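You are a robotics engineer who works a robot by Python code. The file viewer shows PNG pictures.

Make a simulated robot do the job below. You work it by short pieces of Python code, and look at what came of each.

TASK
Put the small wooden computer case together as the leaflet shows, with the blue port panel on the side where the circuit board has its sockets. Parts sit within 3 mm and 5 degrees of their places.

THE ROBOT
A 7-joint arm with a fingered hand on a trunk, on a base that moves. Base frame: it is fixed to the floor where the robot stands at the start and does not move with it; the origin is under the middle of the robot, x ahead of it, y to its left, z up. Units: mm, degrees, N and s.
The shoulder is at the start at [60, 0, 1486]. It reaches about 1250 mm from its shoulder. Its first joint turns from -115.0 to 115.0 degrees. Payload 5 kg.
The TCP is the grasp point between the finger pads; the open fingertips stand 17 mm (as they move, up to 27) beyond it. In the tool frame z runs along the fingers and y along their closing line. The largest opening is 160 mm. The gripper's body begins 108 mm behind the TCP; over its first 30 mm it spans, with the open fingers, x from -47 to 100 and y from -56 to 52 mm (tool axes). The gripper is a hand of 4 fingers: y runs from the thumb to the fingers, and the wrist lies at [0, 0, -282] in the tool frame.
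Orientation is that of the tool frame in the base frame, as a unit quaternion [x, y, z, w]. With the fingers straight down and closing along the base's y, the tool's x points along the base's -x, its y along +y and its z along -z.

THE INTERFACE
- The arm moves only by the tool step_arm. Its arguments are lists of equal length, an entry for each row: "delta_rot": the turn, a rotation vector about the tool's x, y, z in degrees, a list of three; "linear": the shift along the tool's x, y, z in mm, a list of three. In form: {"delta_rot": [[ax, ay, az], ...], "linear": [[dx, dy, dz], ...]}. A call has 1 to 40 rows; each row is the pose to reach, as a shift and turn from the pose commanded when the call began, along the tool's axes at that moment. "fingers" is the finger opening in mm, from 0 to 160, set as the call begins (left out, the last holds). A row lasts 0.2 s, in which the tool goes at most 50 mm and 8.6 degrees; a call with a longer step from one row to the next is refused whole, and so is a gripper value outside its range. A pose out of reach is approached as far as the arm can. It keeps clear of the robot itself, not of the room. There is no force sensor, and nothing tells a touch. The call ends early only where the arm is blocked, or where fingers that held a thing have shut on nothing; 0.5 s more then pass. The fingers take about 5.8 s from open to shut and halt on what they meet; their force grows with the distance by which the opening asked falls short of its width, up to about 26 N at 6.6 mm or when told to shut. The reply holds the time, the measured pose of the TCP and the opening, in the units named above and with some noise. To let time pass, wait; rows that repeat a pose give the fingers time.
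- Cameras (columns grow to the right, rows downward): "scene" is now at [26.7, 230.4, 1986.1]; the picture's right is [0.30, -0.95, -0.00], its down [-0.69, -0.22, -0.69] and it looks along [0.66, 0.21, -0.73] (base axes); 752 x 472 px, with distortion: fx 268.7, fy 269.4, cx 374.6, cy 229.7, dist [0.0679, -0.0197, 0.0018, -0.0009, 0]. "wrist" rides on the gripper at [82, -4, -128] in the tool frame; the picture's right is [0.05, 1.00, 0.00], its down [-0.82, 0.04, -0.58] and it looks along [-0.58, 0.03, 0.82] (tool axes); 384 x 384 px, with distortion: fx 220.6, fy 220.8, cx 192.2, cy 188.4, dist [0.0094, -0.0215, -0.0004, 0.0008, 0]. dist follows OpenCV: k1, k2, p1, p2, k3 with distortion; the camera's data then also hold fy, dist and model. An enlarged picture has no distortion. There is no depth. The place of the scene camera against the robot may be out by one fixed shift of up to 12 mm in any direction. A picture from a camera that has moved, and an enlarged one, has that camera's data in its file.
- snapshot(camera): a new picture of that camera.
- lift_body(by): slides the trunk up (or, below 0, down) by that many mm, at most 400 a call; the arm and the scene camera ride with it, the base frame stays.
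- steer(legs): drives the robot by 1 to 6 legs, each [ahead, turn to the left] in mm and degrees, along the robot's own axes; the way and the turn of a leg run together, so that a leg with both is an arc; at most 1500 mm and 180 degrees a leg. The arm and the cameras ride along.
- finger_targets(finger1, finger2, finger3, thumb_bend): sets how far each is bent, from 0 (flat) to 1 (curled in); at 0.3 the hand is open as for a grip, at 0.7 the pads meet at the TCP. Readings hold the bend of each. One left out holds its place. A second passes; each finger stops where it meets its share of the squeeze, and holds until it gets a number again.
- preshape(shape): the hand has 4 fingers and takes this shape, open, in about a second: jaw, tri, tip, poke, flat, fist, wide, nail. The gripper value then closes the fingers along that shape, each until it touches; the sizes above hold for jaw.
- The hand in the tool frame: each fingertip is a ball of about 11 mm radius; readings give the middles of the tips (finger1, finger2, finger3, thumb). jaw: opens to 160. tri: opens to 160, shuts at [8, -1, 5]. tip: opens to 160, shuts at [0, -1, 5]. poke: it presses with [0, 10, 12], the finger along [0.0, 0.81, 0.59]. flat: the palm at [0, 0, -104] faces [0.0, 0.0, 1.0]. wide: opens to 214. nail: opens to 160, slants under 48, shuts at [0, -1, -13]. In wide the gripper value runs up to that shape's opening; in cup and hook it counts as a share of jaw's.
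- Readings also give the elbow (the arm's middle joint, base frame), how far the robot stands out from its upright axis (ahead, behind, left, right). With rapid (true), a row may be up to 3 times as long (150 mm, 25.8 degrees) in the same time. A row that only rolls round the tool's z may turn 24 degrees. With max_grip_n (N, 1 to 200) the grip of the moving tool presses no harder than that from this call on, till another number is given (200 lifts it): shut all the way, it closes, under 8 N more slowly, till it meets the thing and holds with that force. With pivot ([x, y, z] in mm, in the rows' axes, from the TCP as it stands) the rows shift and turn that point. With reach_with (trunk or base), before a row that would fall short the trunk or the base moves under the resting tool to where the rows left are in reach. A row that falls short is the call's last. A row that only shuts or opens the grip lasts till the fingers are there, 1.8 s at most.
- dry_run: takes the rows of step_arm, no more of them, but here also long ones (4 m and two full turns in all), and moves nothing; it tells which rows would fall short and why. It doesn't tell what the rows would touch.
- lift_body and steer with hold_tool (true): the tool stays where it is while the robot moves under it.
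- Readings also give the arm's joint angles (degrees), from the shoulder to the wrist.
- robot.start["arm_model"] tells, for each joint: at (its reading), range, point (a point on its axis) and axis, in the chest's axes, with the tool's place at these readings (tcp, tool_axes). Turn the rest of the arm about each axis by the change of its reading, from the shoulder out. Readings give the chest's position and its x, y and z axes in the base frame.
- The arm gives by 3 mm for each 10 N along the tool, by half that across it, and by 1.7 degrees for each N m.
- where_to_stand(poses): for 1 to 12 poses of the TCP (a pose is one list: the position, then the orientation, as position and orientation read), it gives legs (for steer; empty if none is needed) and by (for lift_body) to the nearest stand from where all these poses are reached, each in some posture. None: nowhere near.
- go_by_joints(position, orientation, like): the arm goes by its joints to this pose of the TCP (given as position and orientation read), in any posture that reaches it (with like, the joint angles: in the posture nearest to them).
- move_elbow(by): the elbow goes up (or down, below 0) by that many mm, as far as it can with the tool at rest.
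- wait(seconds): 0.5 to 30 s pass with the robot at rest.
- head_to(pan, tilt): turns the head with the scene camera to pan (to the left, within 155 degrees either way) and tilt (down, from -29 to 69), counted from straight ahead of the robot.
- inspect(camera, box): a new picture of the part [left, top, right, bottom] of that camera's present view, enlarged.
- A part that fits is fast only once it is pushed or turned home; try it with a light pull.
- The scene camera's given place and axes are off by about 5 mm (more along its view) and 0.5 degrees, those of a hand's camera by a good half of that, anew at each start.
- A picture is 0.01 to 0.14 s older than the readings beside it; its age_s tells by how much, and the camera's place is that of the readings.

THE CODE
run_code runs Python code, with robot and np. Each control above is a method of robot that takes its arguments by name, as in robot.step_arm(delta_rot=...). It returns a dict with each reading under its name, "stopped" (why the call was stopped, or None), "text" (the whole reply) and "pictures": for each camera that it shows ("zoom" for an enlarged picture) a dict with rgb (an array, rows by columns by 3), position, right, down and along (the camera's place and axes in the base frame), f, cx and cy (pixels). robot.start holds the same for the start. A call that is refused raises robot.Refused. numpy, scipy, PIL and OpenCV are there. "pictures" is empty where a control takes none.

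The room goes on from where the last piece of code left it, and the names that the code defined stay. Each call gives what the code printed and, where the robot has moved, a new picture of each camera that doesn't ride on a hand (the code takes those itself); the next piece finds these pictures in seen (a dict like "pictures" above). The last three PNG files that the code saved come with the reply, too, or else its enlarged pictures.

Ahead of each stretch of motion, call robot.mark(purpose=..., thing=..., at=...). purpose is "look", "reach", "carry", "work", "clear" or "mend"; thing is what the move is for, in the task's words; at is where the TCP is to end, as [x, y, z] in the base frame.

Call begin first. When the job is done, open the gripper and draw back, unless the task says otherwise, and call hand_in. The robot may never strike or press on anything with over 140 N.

Request:
begin()

```text
The code runs in /workdir/runs/start0.
clock: 0.0
position: [541.8, -269.8, 1100.4]
orientation: [0.0, 1.0, -0.001, 0.0]
gripper_width: 159.9
shape: jaw
bend: [0.3, 0.3, 0.3, 0.3]
fingertips: [[30.4, 89.8, 8.0], [0.6, 89.8, 6.6], [-30.4, 90.4, 6.3], [-0.3, -91.5, 3.8]]
joint angles: [34.1, 44.5, 5.7, 119.1, -13.8, 17.0, -106.9]
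elbow: [379.1, -210.7, 1809.9]
trunk travel left (down, up): [-841.0, 149.0]
robot x, y, heading: [-5.5, -0.8, -0.0]
stands out: [603.0, 310.0, 350.0, 379.0]
chest position: [-0.6, -1.4, 1484.6]
chest axes: [[1.0, 0.0, -0.0001], [0.0, 1.0, 0.0001], [0.0001, -0.0001, 1.0]]
head pan, tilt: [17.5, 46.5]
at 0 s; pictures: scene
```

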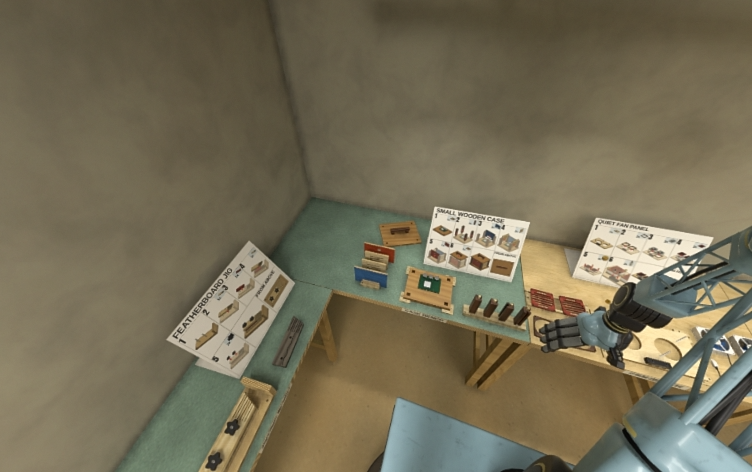

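```python
from PIL import Image
import json
def save(p,name):
    Image.fromarray(np.asarray(p['rgb']).astype(np.uint8)).save(name)
print({k:v for k,v in robot.start.items() if k not in('pictures','text')})
r=robot.inspect(camera='scene',box=[420,195,540,290]); z=r['pictures']['zoom']; save(z,'a.png'); print(z['rgb'].shape,{k:v for k,v in z.items() if k!='rgb'})
r=robot.inspect(camera='scene',box=[340,210,470,330]); z=r['pictures']['zoom']; save(z,'b.png')
r=robot.inspect(camera='scene',box=[440,270,550,350]); z=r['pictures']['zoom']; save(z,'c.png')
```

```text
{'stopped': None, 'clock': 0.0, 'position': [541.8, -269.8, 1100.4], 'orientation': [0.0, 1.0, -0.001, 0.0], 'gripper_width': 159.9, 'shape': 'jaw', 'bend': [0.3, 0.3, 0.3, 0.3], 'fingertips': [[30.4, 89.8, 8.0], [0.6, 89.8, 6.6], [-30.4, 90.4, 6.3], [-0.3, -91.5, 3.8]], 'joint angles': [34.1, 44.5, 5.7, 119.1, -13.8, 17.0, -106.9], 'elbow': [379.1, -210.7, 1809.9], 'trunk travel left (down, up)': [-841.0, 149.0], 'robot x, y, heading': [-5.5, -0.8, -0.0], 'stands out': [603.0, 310.0, 350.0, 379.0], 'chest position': [-0.6, -1.4, 1484.6], 'chest axes': [[1.0, 0.0, -0.0001], [0.0, 1.0, 0.0001], [0.0001, -0.0001, 1.0]], 'head pan, tilt': [17.5, 46.5], 'arm_model': {'at': [34.11, 44.54, 5.69, 119.09, -13.78, 16.98, -106.85], 'range': [[-112.0, 112.0], [-18.0, 155.0], [-147.0, 147.0], [2.0, 147.0], [-164.0, 164.0], [-115.0, 115.0], [-172.0, 172.0]], 'point': [[59.9, 0.1, -99.9], [59.9, 0.1, 0.1], [146.8, -58.8, 106.8], [377.5, -209.9, 325.8], [454.2, -243.8, 197.0], [541.8, -270.4, -102.7], [541.8, -270.4, -172.7]], 'axis': [[0.0001, -0.0001, -1.0], [0.5608, 0.828, 0.0], [0.5807, -0.3933, 0.7128], [0.4995, 0.8635, 0.0695], [0.2795, -0.0847, -0.9564], [0.2899, 0.9571, -0.0001], [0.0, -0.0001, -1.0]], 'slides': [False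, False, False, False, False, False, False], 'tcp': [541.8, -270.4, -384.4], 'tool_axes': [[-1.0, 0.0, 0.0], [0.0, 1.0, -0.0001], [0.0, -0.0001, -1.0]]}}
(472, 752, 3) {'position': array([  26.7,  230.4, 1986.1]), 'right': array([ 3.003e-01, -9.538e-01, -1.000e-04]), 'down': array([-0.6923, -0.2179, -0.6879]), 'along': array([ 0.6561,  0.2066, -0.7258]), 'f': 1344.4, 'cx': -142.5, 'cy': 172.7, 'age_s': 0.046}
at 0 s; pictures: a.png, b.png, c.png
```

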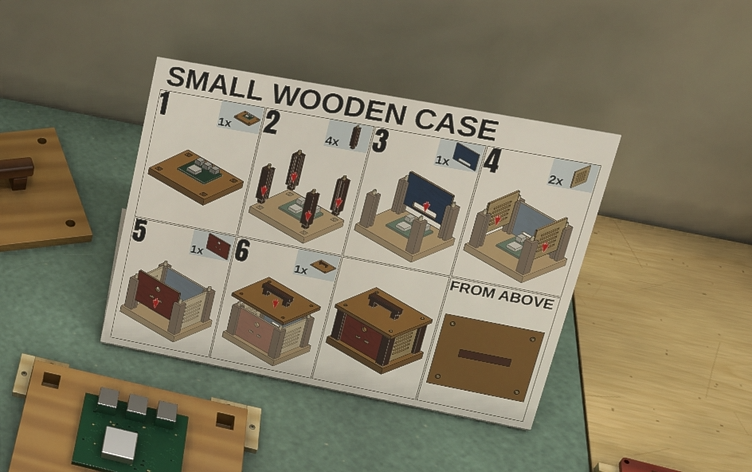

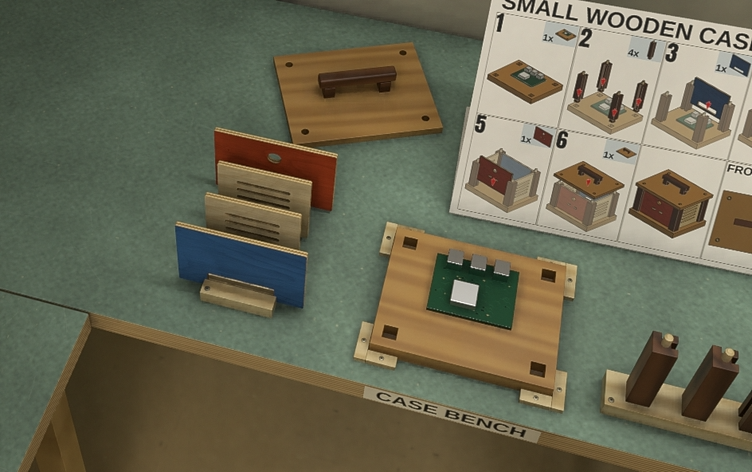

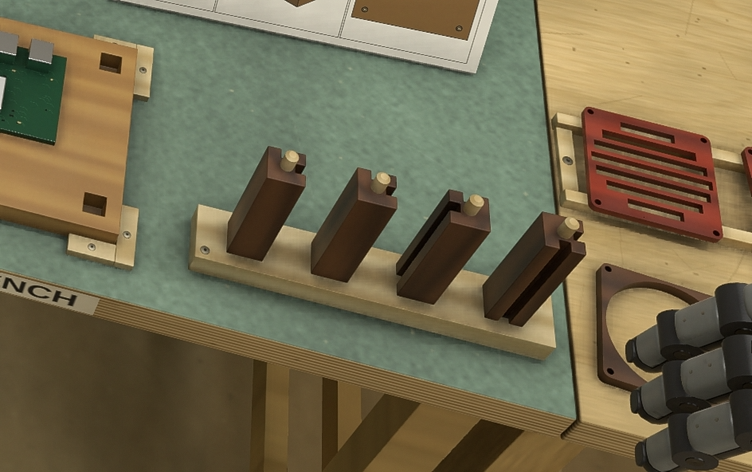

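```python
def zoom(box,name=None,cam='scene'):
    z=robot.inspect(camera=cam,box=[float(b) for b in box])['pictures']['zoom']
    if name: save(z,name)
    return z
def up(z,name,box=None,k=2):
    im=Image.fromarray(np.asarray(z['rgb']).astype(np.uint8))
    if box: im=im.crop(box)
    im.resize((im.width*k,im.height*k),Image.LANCZOS).save(name)
z=zoom([432,210,482,245]);up(z,'a.png')
z=zoom([474,218,528,255]);up(z,'b.png')
z=zoom([424,238,494,280]);up(z,'c.png')
```

```text
at 0 s; pictures: a.png, b.png, c.png
```

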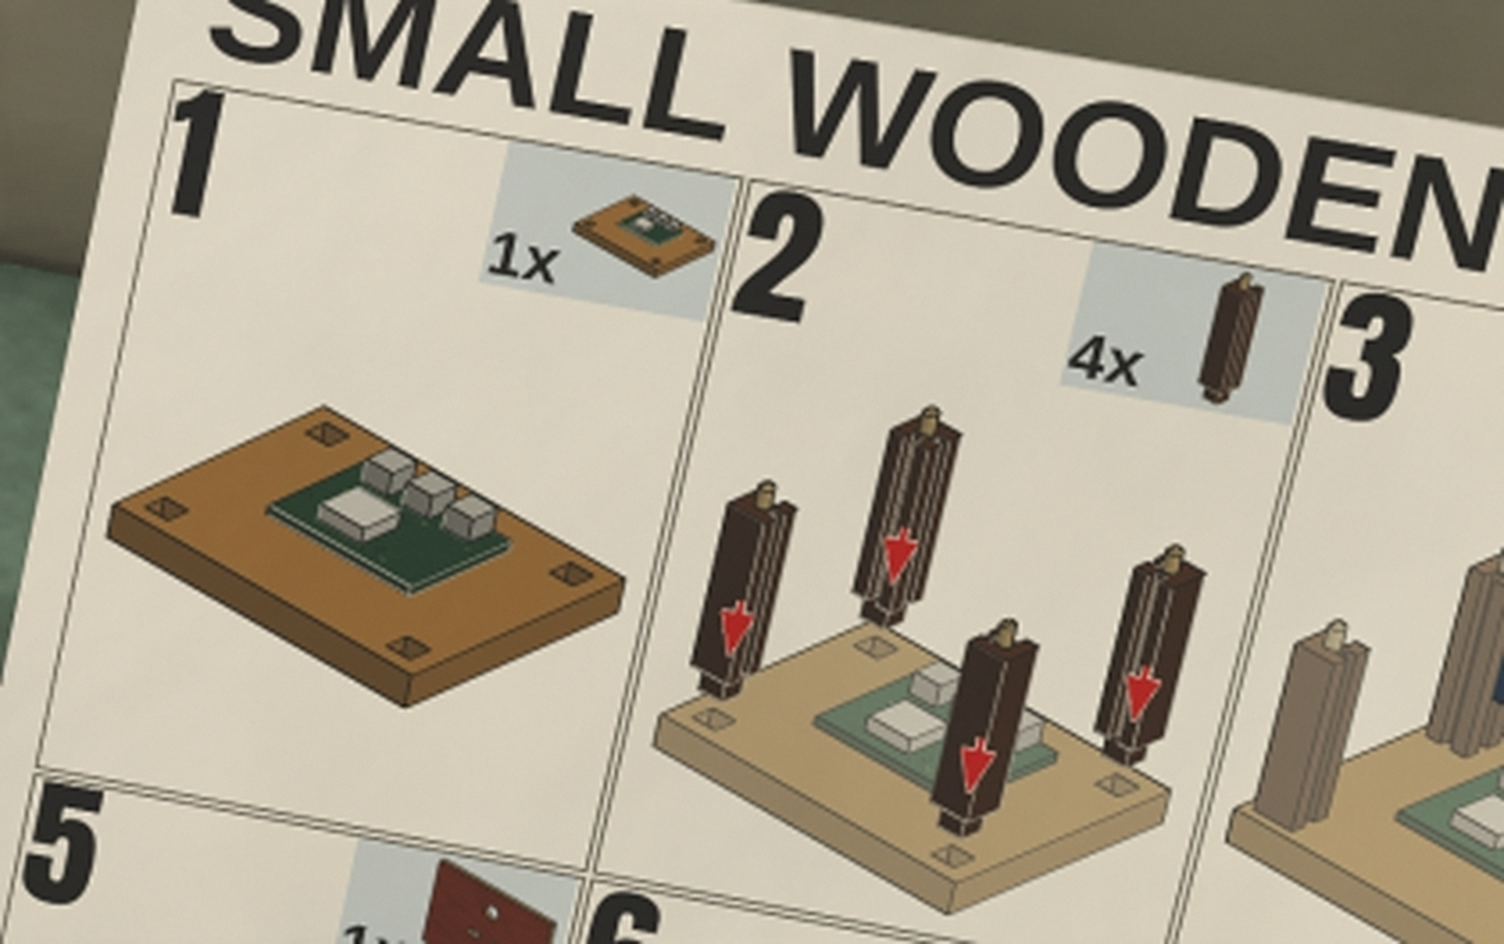

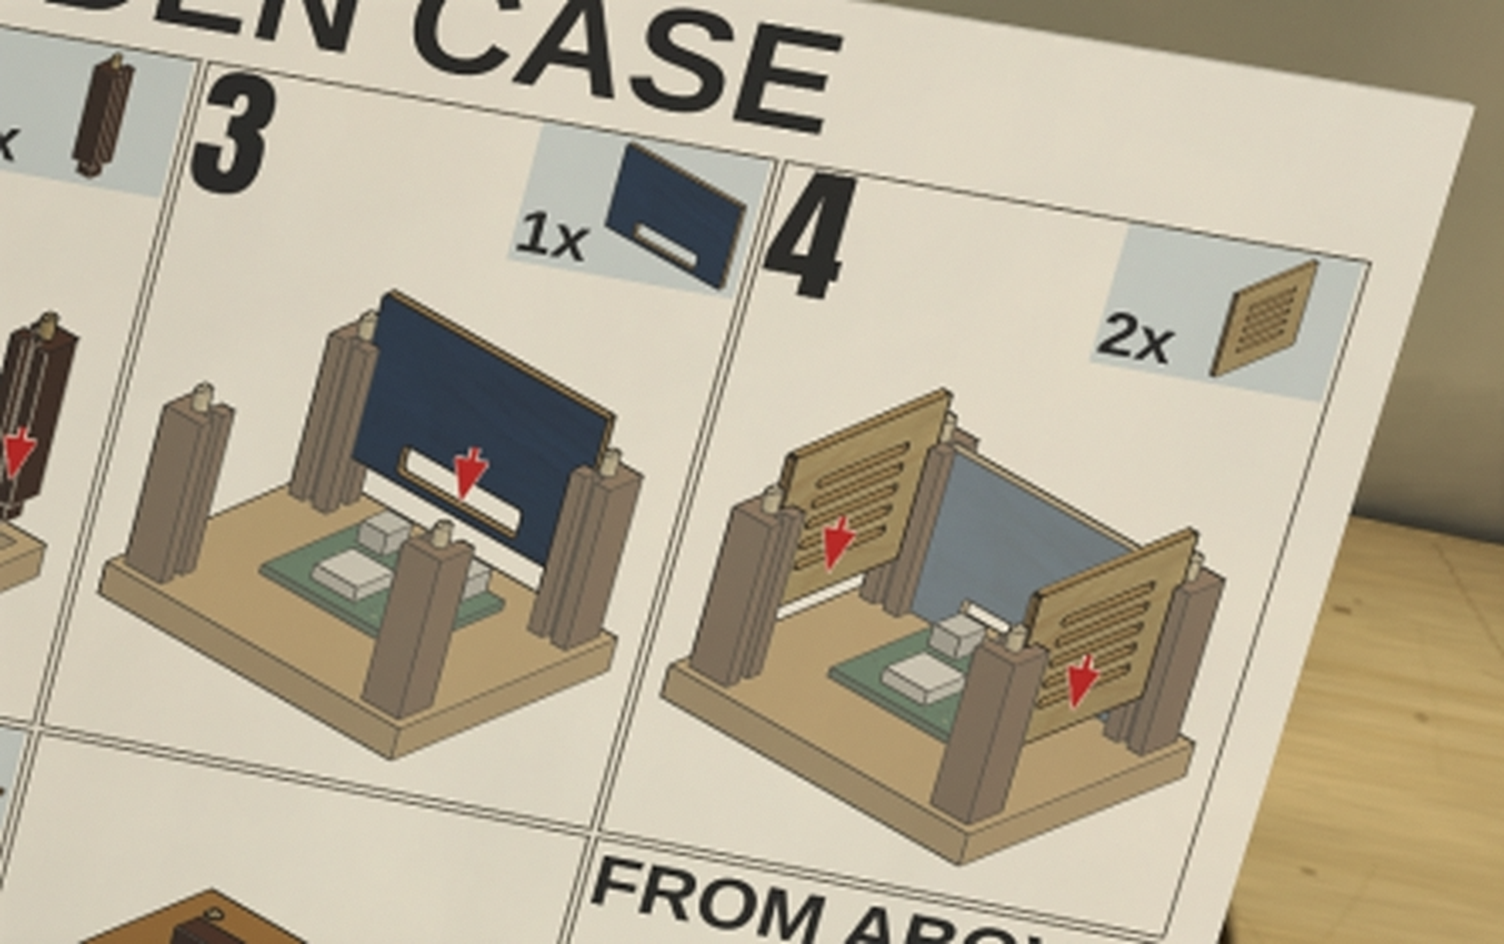

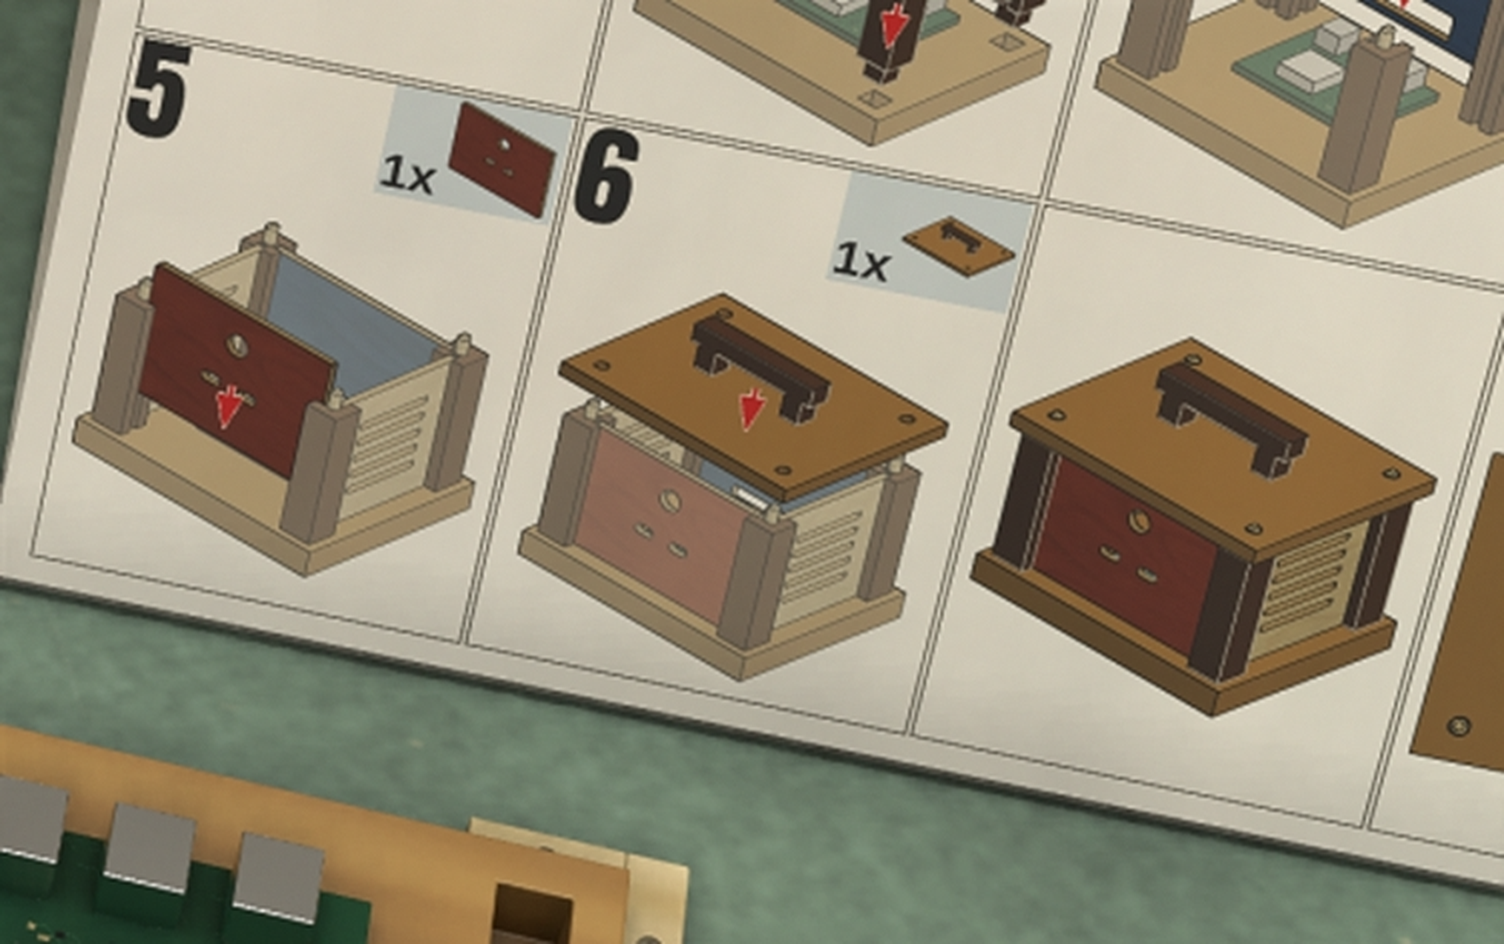

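```python
Z={}
Z['base']=zoom([394,262,464,318]);up(Z['base'],'a.png')
Z['posts']=zoom([460,288,536,336]);up(Z['posts'],'b.png')
Z['pan']=zoom([345,238,405,294]);up(Z['pan'],'c.png')
for k,z in Z.items(): print(k,{a:b for a,b in z.items() if a!='rgb'})
```

```text
base {'position': array([  26.7,  230.4, 1986.1]), 'right': array([ 3.003e-01, -9.538e-01, -1.000e-04]), 'down': array([-0.6923, -0.2179, -0.6879]), 'along': array([ 0.6561,  0.2066, -0.7258]), 'f': 2288.0, 'cx': -83.9, 'cy': -271.9, 'age_s': 0.046}
posts {'position': array([  26.7,  230.4, 1986.1]), 'right': array([ 3.003e-01, -9.538e-01, -1.000e-04]), 'down': array([-0.6923, -0.2179, -0.6879]), 'along': array([ 0.6561,  0.2066, -0.7258]), 'f': 2664.3, 'cx': -823.5, 'cy': -561.8, 'age_s': 0.046}
pan {'position': array([  26.7,  230.4, 1986.1]), 'right': array([ 3.003e-01, -9.538e-01, -1.000e-04]), 'down': array([-0.6923, -0.2179, -0.6879]), 'along': array([ 0.6561,  0.2066, -0.7258]), 'f': 2281.5, 'cx': 372.2, 'cy': -70.5, 'age_s': 0.046}
at 0 s; pictures: a.png, b.png, c.png
```

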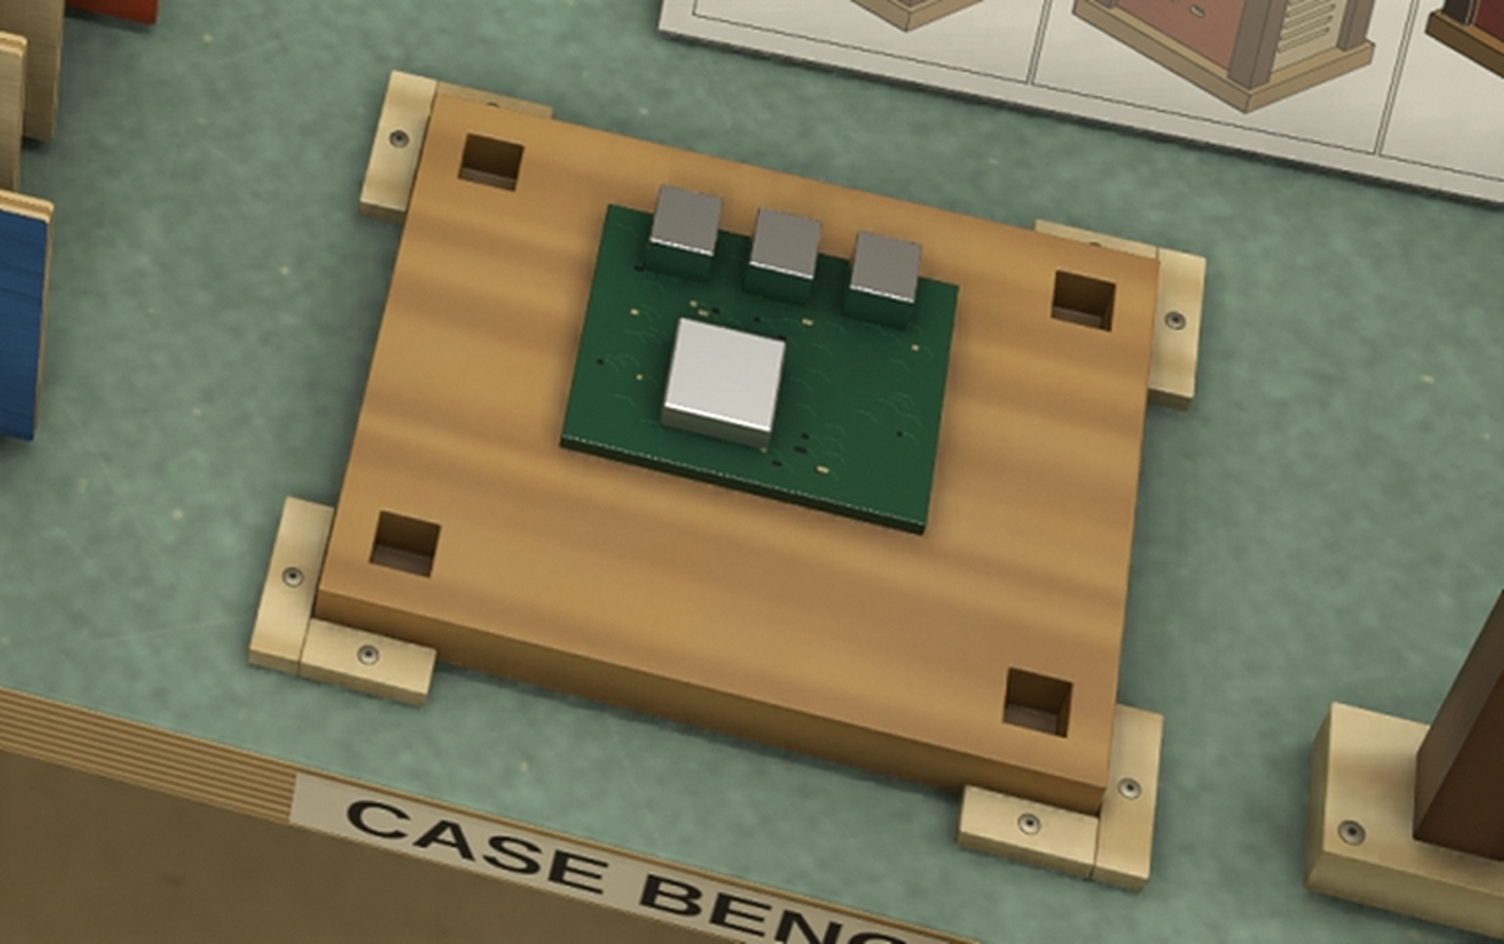

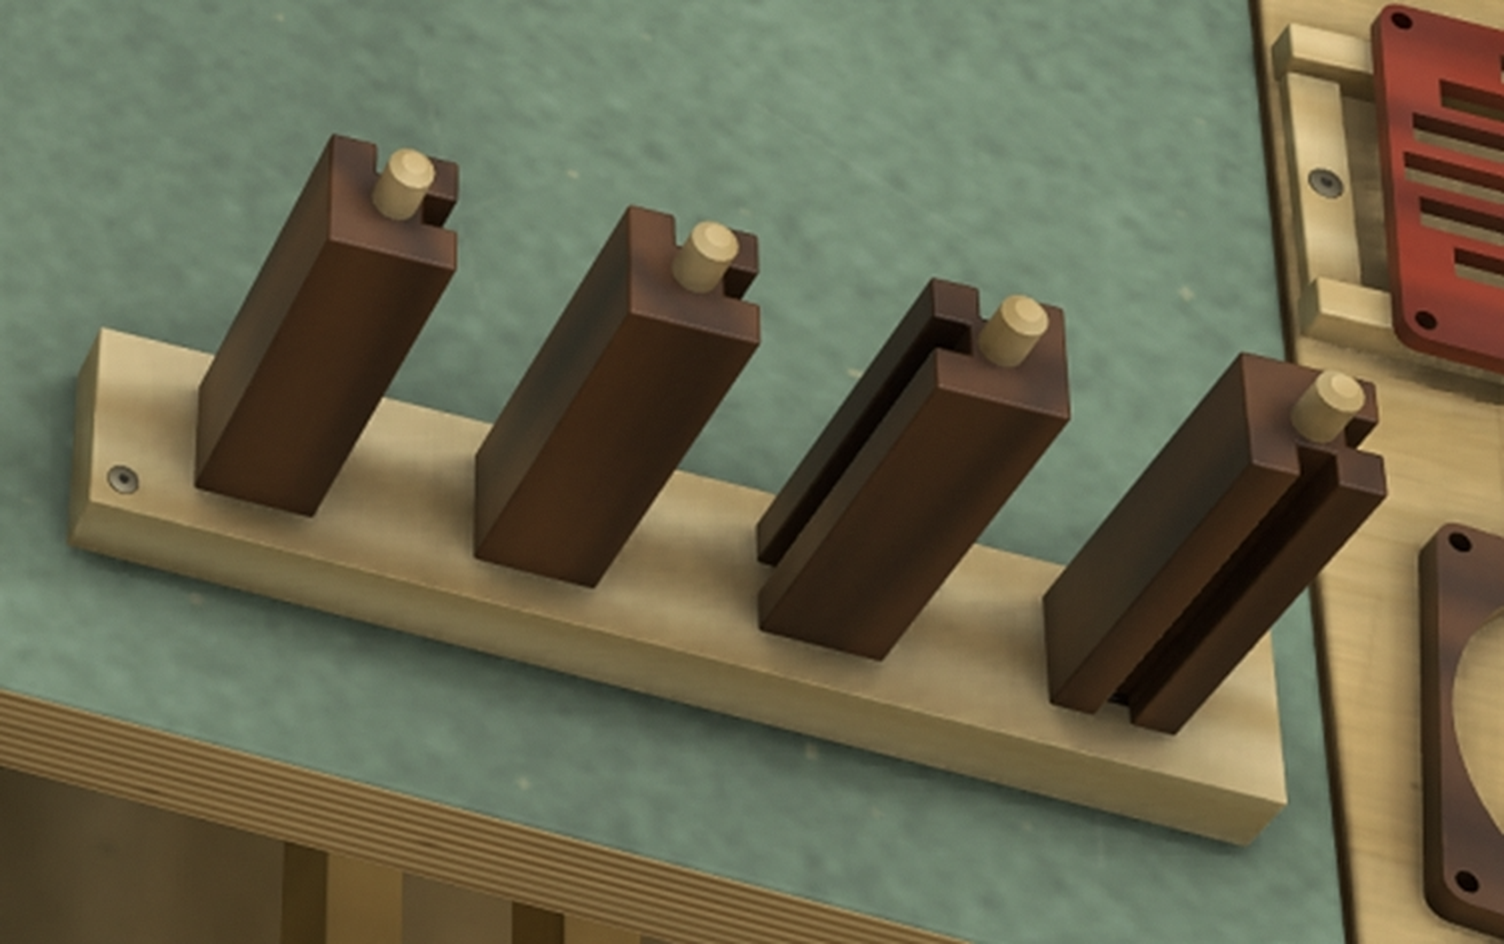

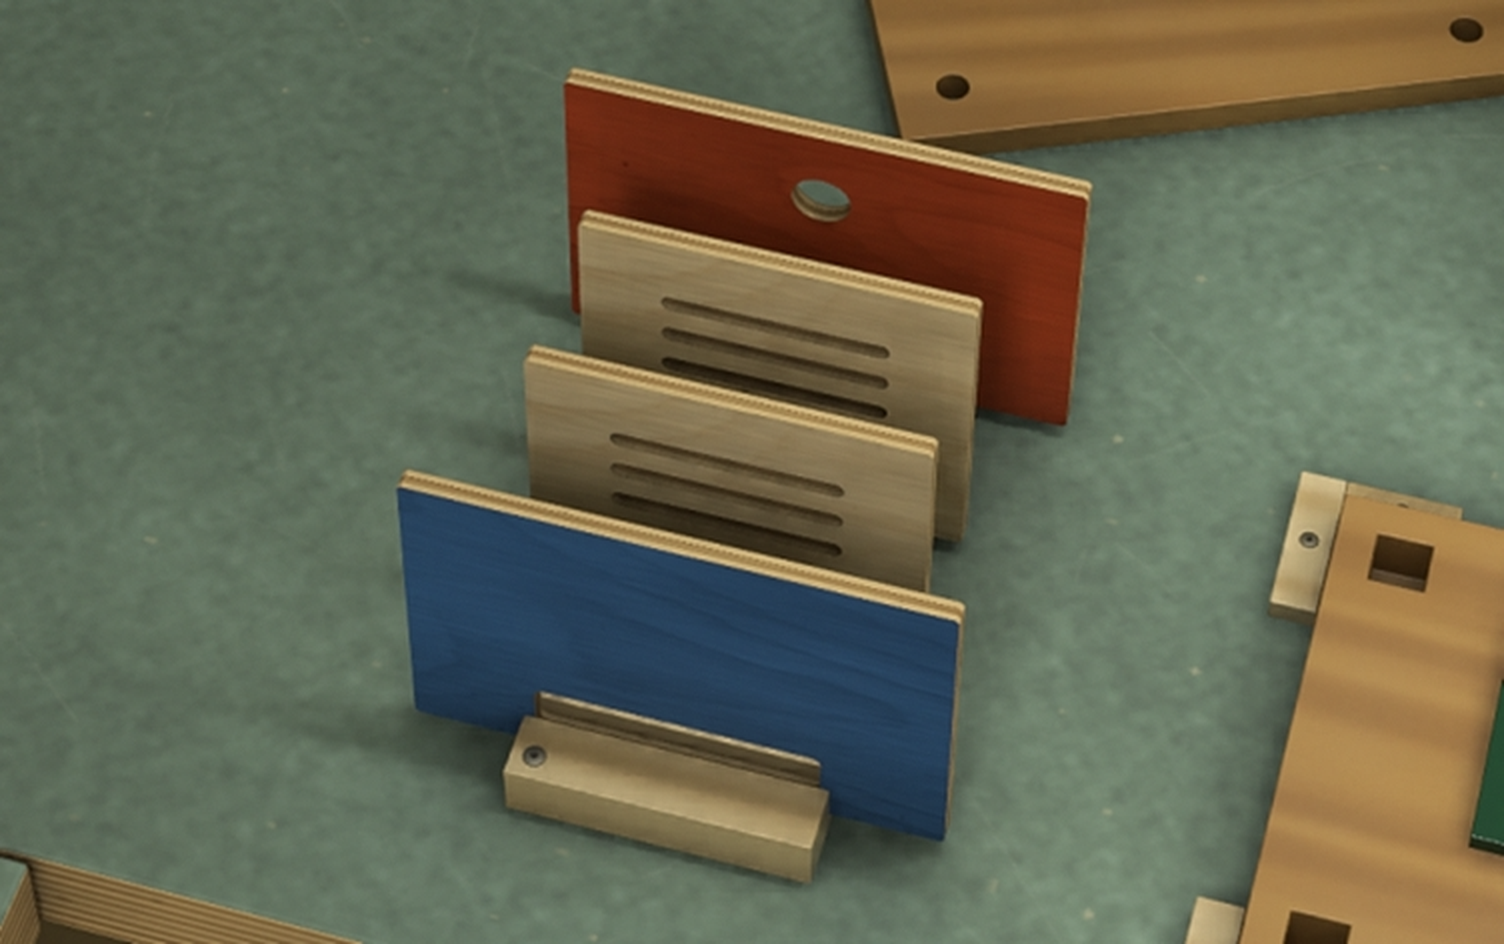

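```python
Z['lid']=zoom([368,210,432,254]);up(Z['lid'],'b.png')
r=robot.snapshot(camera='wrist'); W0=r['pictures']['wrist']; up(W0,'a.png',k=3)
print({a:b for a,b in W0.items() if a!='rgb'}); print(r['text'])
```

```text
{'position': array([ 459.2, -275.2, 1227.9]), 'right': array([-0.052 ,  0.9987, -0.0013]), 'down': array([0.8153, 0.0432, 0.5775]), 'along': array([ 0.5767,  0.029 , -0.8165]), 'f': 220.6, 'cx': 192.2, 'cy': 188.4, 'fy': 220.8, 'dist': array([ 0.0094, -0.0215, -0.0004,  0.0008,  0.    ]), 'model': 'radial', 'age_s': 0.019}
taken
at 0 s; pictures: b.png, a.png
```

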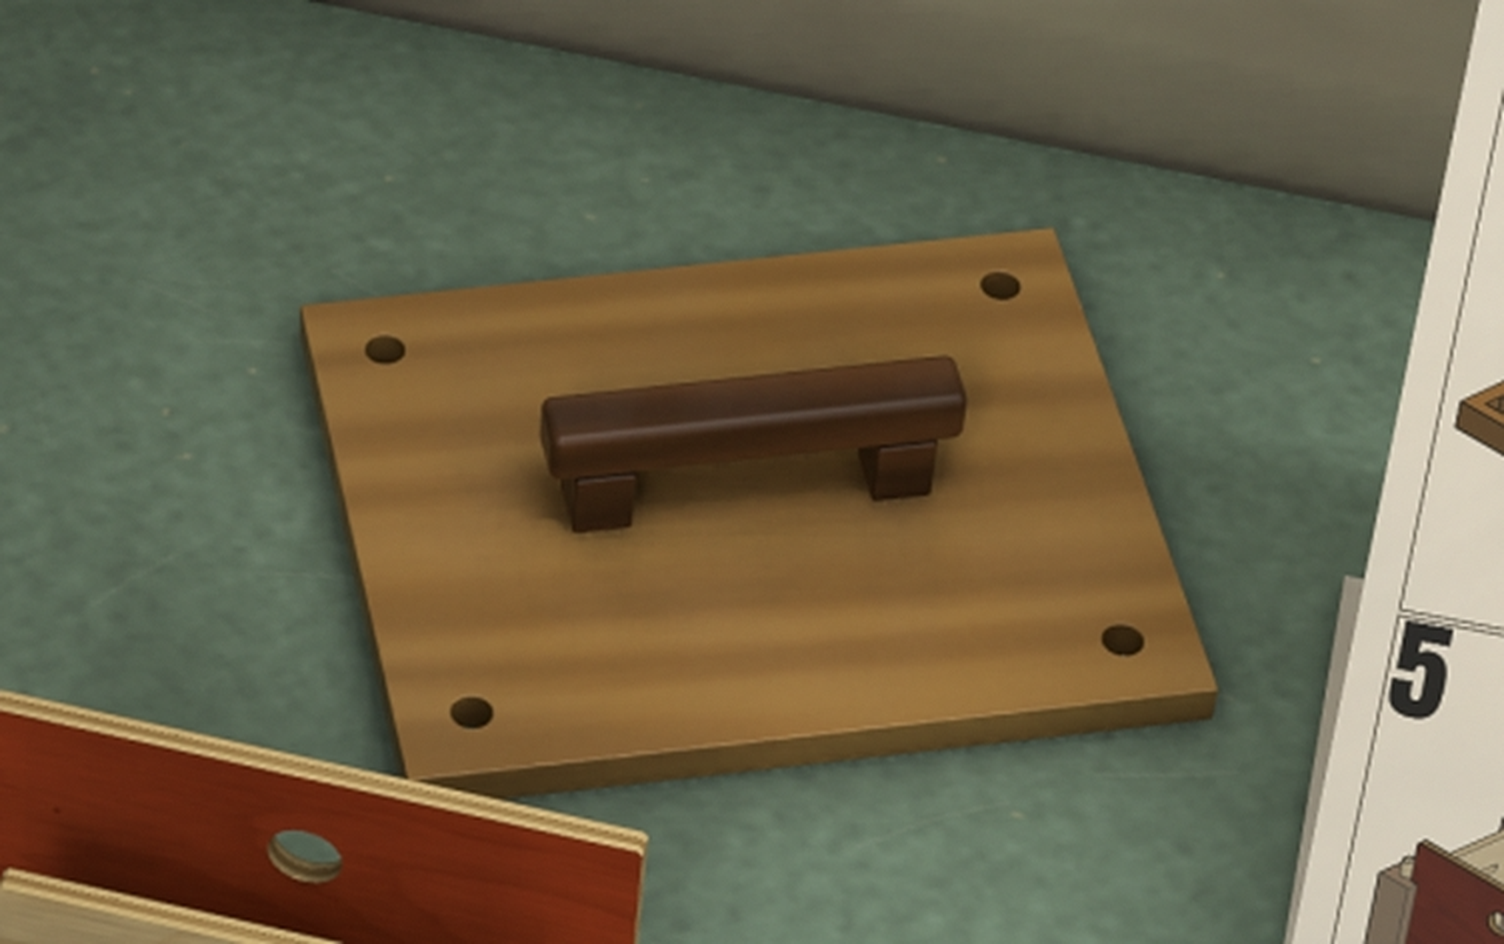

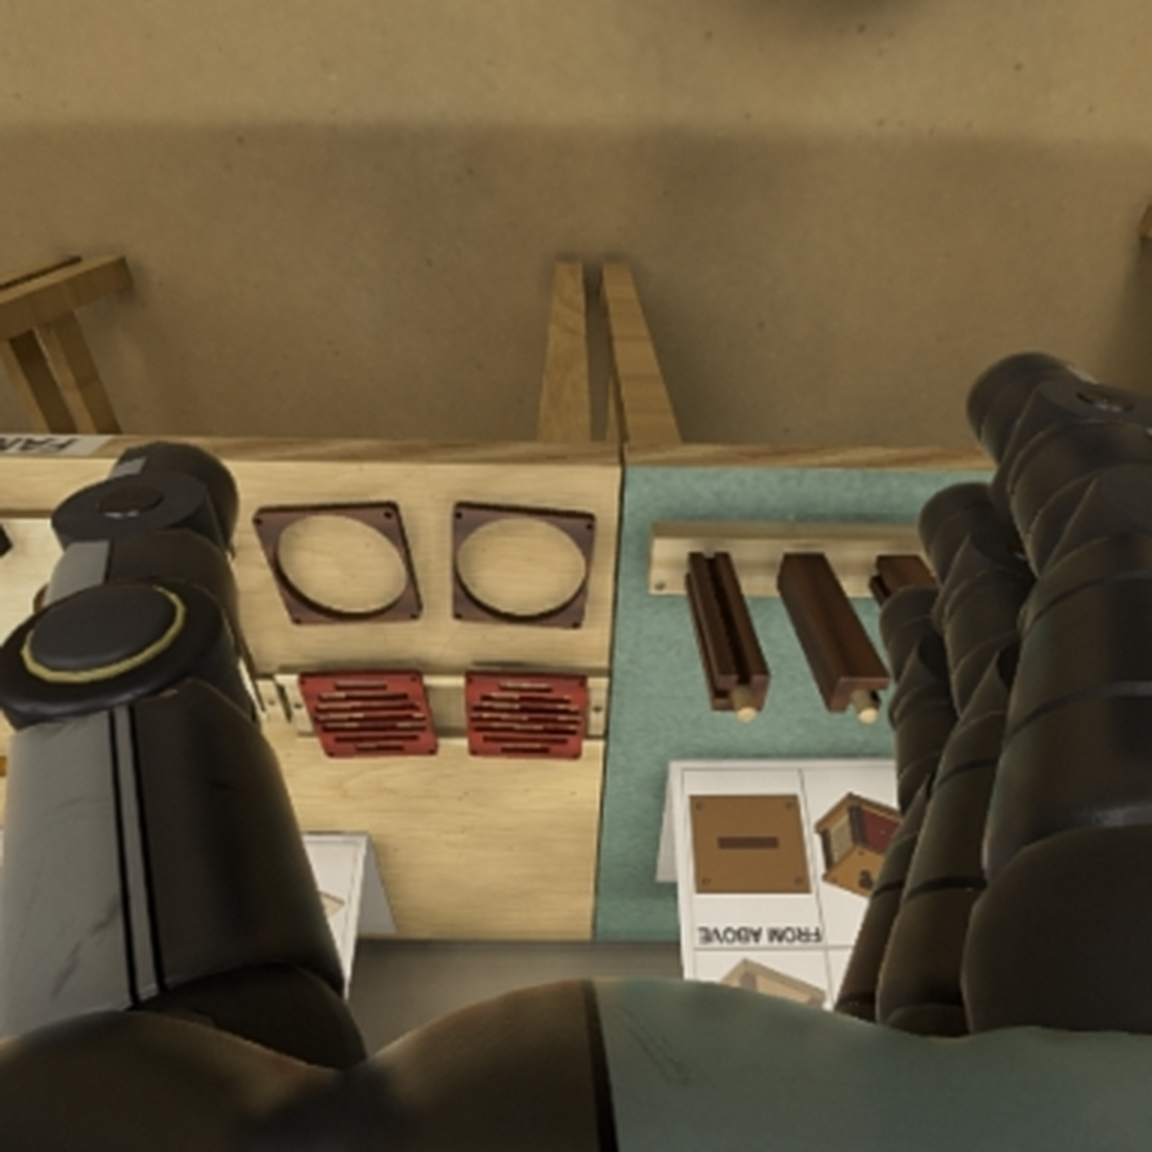

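```python
import cv2
from scipy.spatial.transform import Rotation as Rot, Slerp
from scipy.optimize import least_squares
np.set_printoptions(precision=2,suppress=True,linewidth=150)
def ray(p,u,v):
    f=p['f'];fy=p.get('fy',f)
    if 'dist' in p:
        K=np.array([[f,0,p['cx']],[0,fy,p['cy']],[0,0,1]])
        x,y=cv2.undistortPoints(np.array([[[u,v]]],float),K,np.array(p['dist']))[0,0]
    else: x=(u-p['cx'])/f;y=(v-p['cy'])/fy
    d=np.array(p['along'])+x*np.array(p['right'])+y*np.array(p['down'])
    return np.array(p['position'],float),d/np.linalg.norm(d)
def onz(p,u,v,z):
    o,d=ray(p,u,v);return o+d*(z-o[2])/d[2]
def proj(p,X):
    X=np.atleast_2d(np.array(X,float))-np.array(p['position'])
    zc=X@np.array(p['along']);x=X@np.array(p['right'])/zc;y=X@np.array(p['down'])/zc
    if 'dist' in p:
        k1,k2,p1,p2,k3=p['dist'];r2=x*x+y*y;s=1+k1*r2+k2*r2*r2+k3*r2**3
        x,y=x*s+2*p1*x*y+p2*(r2+2*x*x),y*s+p1*(r2+2*y*y)+2*p2*x*y
    return np.c_[p['cx']+p['f']*x,p['cy']+p.get('fy',p['f'])*y]
def tri(rs):
    A=np.zeros((3,3));b=np.zeros(3)
    for o,d in rs:
        M=np.eye(3)-np.outer(d,d);A+=M;b+=M@o
    X=np.linalg.solve(A,b)
    return X,[round(float(np.linalg.norm(np.cross(X-o,d))),2) for o,d in rs]
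def dn(u,v,k=2): return (u+.5)/k-.5,(v+.5)/k-.5
Z['w0']=zoom([200,150,300,250],cam='wrist');up(Z['w0'],'a.png',k=3);print({a:b for a,b in Z['w0'].items() if a!='rgb'},Z['w0']['rgb'].shape)
```

```text
{'position': array([ 459.2, -275.2, 1227.9]), 'right': array([-0.05,  1.  , -0.  ]), 'down': array([0.82, 0.04, 0.58]), 'along': array([ 0.58,  0.03, -0.82]), 'f': 848.2, 'cx': -29.9, 'cy': 147.3, 'age_s': 0.019} (384, 384, 3)
at 0 s; pictures: a.png
```

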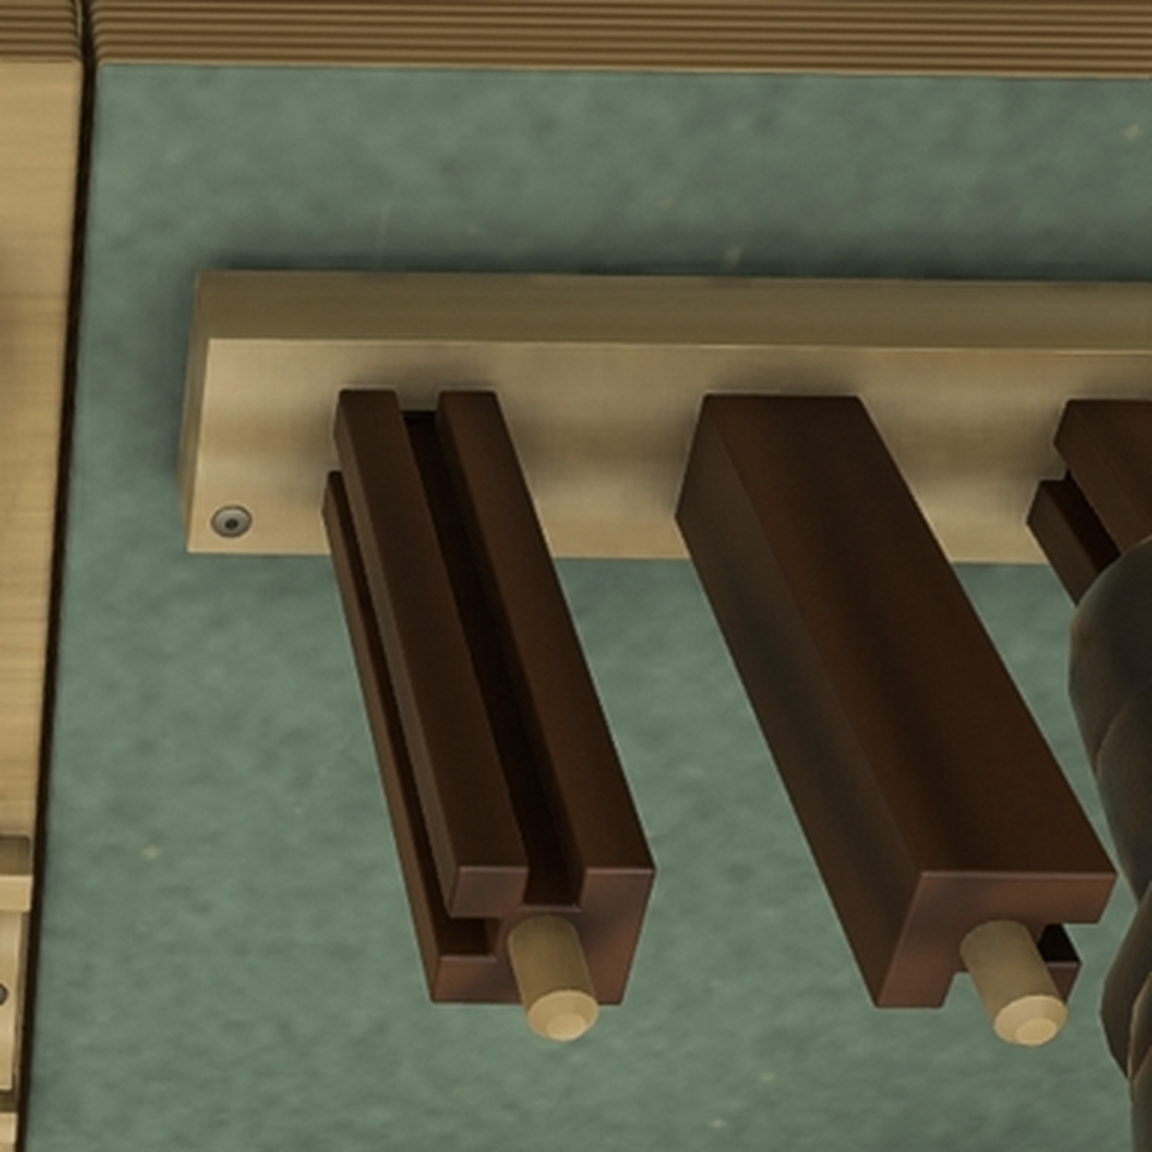

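```python
pairs={'rack near right top':((1285,802),(208,339)),'rack near right bot':((1247,845),(197,270)),
'p4 top near left':((1254,462),(654,869)),'p4 top near right':((1386,493),(459,868)),'p4 top far left':((1242,353),(622,1003)),'p4 top far right':((1376,385),(432,1001)),
'p4 bot near left':((1051,703),(495,392)),'p4 bot near right':((1174,734),(340,391)),
'p3 top near left':((938,387),(1114,874)),'p3 top near right':((1070,417),(924,872)),'p3 top far right':((1062,308),(877,1006)),
'p3 bot near left':((760,629),(860,397)),'p3 bot near right':((881,660),(705,395)),
'p4 pin':((1342,388),(564,1026)),'p3 pin':((1026,311),(1035,1031))}
for k,(a,b) in pairs.items():
    print(k,*tri([ray(Z['posts'],*dn(*a)),ray(Z['w0'],*dn(*b,3))]))
```

```text
rack near right top [ 672.94 -217.25  888.86] [2.61, 2.61]
rack near right bot [ 672.64 -217.24  868.22] [2.73, 2.73]
p4 top near left [ 679.56 -170.86  998.59] [1.42, 1.42]
p4 top near right [ 680.07 -195.31  999.15] [1.49, 1.49]
p4 top far left [ 703.69 -169.76  998.9 ] [1.26, 1.26]
p4 top far right [ 703.67 -194.77  999.79] [1.27, 1.27]
p4 bot near left [ 680.32 -170.37  889.7 ] [2.35, 2.35]
p4 bot near right [ 681.03 -195.18  889.94] [2.56, 2.56]
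p3 top near left [ 679.39 -111.82  996.32] [1.52, 1.52]
p3 top near right [ 679.42 -136.51  997.53] [1.32, 1.32]
p3 top far right [ 704.1  -135.73  997.56] [1.11, 1.11]
p3 bot near left [ 679.5  -111.16  888.29] [2.02, 2.02]
p3 bot near right [ 680.21 -136.15  888.29] [2.21, 2.21]
p4 pin [ 692.02 -182.63 1013.41] [1.62, 1.62]
p3 pin [ 691.82 -123.68 1011.82] [1.41, 1.41]
at 0 s; pictures: none, as the robot has not moved
```

```python
def P(k,u,v,z,kk=2): return onz(Z[k],*dn(u,v,kk),z)
print('posts pins',[P('posts',*a,1012) for a in[(413,165),(716,238),(1026,311),(1342,388)]])
print('base corners',[P('base',*a,888) for a in[(436,96),(1159,262),(1107,787),(318,589)]])
H={'FL':[(467,133),(524,146),(516,191),(458,178)],'FR':[(1057,270),(1116,283),(1111,332),(1051,318)],'NR':[(1009,667),(1073,682),(1067,738),(1002,722)],'NL':[(380,511),(441,526),(431,578),(369,563)]}
for k,v in H.items():
    c=np.array([P('base',*a,888) for a in v]);print(k,c.mean(0),np.linalg.norm(c-np.roll(c,1,0),axis=1))
print('base bottom',P('base',1103,812,876),P('base',700,729,868))
print('blue bottom',P('pan',415,708,870),P('pan',944,840,870))
for zz in (965,970,975,980):
    print(zz,'blue top',P('pan',398,487,zz),P('pan',960,622,zz),P('pan',965,604,zz))
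zz=975
print('v1',P('pan',526,360,zz),P('pan',934,455,zz));print('v2',P('pan',580,224,zz),P('pan',978,313,zz));print('red',P('pan',566,82,zz),P('pan',1088,198,zz))
print('lid',[P('lid',*a,880) for a in[(301,306),(1054,229),(1217,688),(408,779)]])
print('lid holes',[P('lid',*a,880) for a in[(385,349),(1000,286),(1122,640),(471,712)]])
S0=robot.start['pictures']['scene']
print('leaflet',onz(S0,424,263,868),onz(S0,511,282,868),onz(S0,434,207,1050),onz(S0,530,222,1050))
print('wall',onz(S0,312,198,868),onz(S0,425,218,868),'edge',onz(S0,333,289,868),onz(S0,530,342,868), 'left bench',onz(S0,250,470,868))
```

```text
posts pins [array([ 687.09,   -4.05, 1012.  ]), array([ 688.38,  -63.42, 1012.  ]), array([ 690.07, -122.9 , 1012.  ]), array([ 691.16, -182.25, 1012.  ])]
base corners [array([826.94, 297.75, 888.  ]), array([832.3 ,  90.11, 888.  ]), array([665.37,  85.27, 888.  ]), array([659.86, 293.55, 888.  ])]
FL [809.03 277.6  888.  ] [16.17 16.69 16.05 16.83]
FR [812.93 108.9  888.  ] [16.53 16.44 16.75 16.6 ]
NR [684.28 105.47 888.  ] [16.54 16.68 16.71 16.81]
NL [680.04 274.2  888.  ] [16.38 16.77 16.27 16.88]
base bottom [664.91  83.86 876.  ] [661.33 188.02 868.  ]
blue bottom [687.77 537.68 870.  ] [691.59 381.36 870.  ]
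965 blue top [696.4 540.5 965. ] [700.23 382.49 965.  ] [706.13 382.75 965.  ]
970 blue top [693.12 538.98 970.  ] [696.93 381.74 970.  ] [702.81 382.01 970.  ]
975 blue top [689.84 537.46 975.  ] [693.63 381.   975.  ] [699.48 381.26 975.  ]
980 blue top [686.56 535.94 980.  ] [690.33 380.25 980.  ] [696.15 380.52 980.  ]
v1 [740.63 518.69 975.  ] [743.51 402.27 975.  ]
v2 [790.7  520.05 975.  ] [793.94 403.83 975.  ]
red [839.7  541.14 975.  ] [843.2  384.92 975.  ]
lid [array([1075.64,  534.35,  880.  ]), array([1165.41,  347.27,  880.  ]), array([1015.33,  274.27,  880.  ]), array([925.18, 460.96, 880.  ])]
lid holes [array([1066.94,  508.29,  880.  ]), array([1139.5 ,  356.69,  880.  ]), array([1024.04,  300.34,  880.  ]), array([951.04, 451.93, 880.  ])]
leaflet [890.15 237.26 868.  ] [ 906.64 -175.38  868.  ] [1120.55  250.95 1050.  ] [1148.8  -205.58 1050.  ]
wall [1183.87 1016.07  868.  ] [1219.38  290.61  868.  ] edge [611.73 620.47 868.  ] [ 633.68 -235.36  868.  ] left bench [-27.68 608.21 868.  ]
at 0 s; pictures: none, as the robot has not moved
```

```python
np.set_printoptions(precision=3,suppress=True,linewidth=170)
for i in range(4):
    r=robot.snapshot(camera='wrist'); p=r['pictures']['wrist']
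    print({k:v for k,v in r.items() if k not in('pictures','text')},p['position'],p['along']*100)
R0=Rot.from_quat([0,1,0,0])
def Ry(psi): return Rot.from_euler('z',psi,degrees=True)*R0
poses=[([691,-182,985],-89),([687,-4,985],-89),([813,109,985],-179),([809,277,1150],-179),([693,459,960],-89),([844,462,1120],-89),([1045,404,905],-64),([746,191,1040],-89),([746,276,980],1),([746,107,980],-179)]
print(robot.where_to_stand(poses=[list(map(float,list(p)+list(Ry(a).as_quat()))) for p,a in poses]))
```

```text
{'stopped': None, 'taken': ''} [ 459.2 -275.2 1227.9] [ 57.67   2.9  -81.65]
{'stopped': None, 'taken': ''} [ 459.2 -275.2 1227.9] [ 57.67   2.9  -81.65]
{'stopped': None, 'taken': ''} [ 459.2 -275.2 1227.9] [ 57.67   2.9  -81.65]
{'stopped': None, 'taken': ''} [ 459.2 -275.2 1227.9] [ 57.67   2.9  -81.65]
{'stopped': None, 'text': 'legs: [[0.0, 26.6], [335.4, 0.0], [0.0, -26.6]]\nby: 0.0', 'legs': [[0.0, 26.6], [335.4, 0.0], [0.0, -26.6]], 'by': 0.0, 'pictures': {}}
at 0 s; pictures: scene
```

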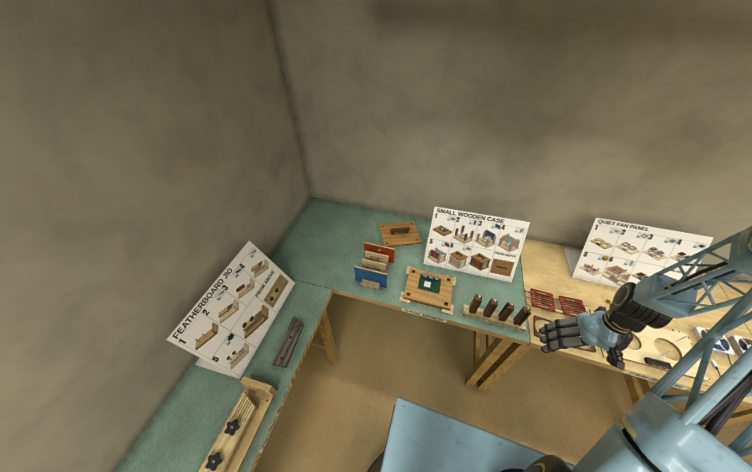

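```python
for h in (200,300,400): print(h,'base corner',onz(S0,398,398,h),onz(S0,545,453,h))
print('legs',onz(S0,335,360,0),onz(S0,470,383,0),onz(S0,485,388,0), onz(W0,*dn(570,262,3),0),onz(W0,*dn(615,262,3),0))
Z['leaf']=zoom([415,195,540,290])
save(Z['leaf'],'a.png')
print(robot.where_to_stand(poses=[list(map(float,list(np.array(p)-[230,0,-330])+list(Ry(a).as_quat()))) for p,a in poses+[([1045,404,1080],-64)]]))
```

```text
200 base corner [432.686 218.794 200.   ] [ 438.368 -533.393  200.   ]
300 base corner [409.956 219.444 300.   ] [ 415.32 -490.63  300.  ]
400 base corner [387.226 220.093 400.   ] [ 392.271 -447.867  400.   ]
legs [562.422 685.295   0.   ] [ 703.133 -207.866   -0.   ] [ 704.6   -300.122    0.   ] [ 690.259 -277.959    0.   ] [ 686.285 -200.96     0.   ]
{'stopped': None, 'text': 'legs: [[0.0, 63.4], [167.7, 0.0], [0.0, -63.4]]\nby: 0.0', 'legs': [[0.0, 63.4], [167.7, 0.0], [0.0, -63.4]], 'by': 0.0, 'pictures': {}}
at 0 s; pictures: scene, a.png
```

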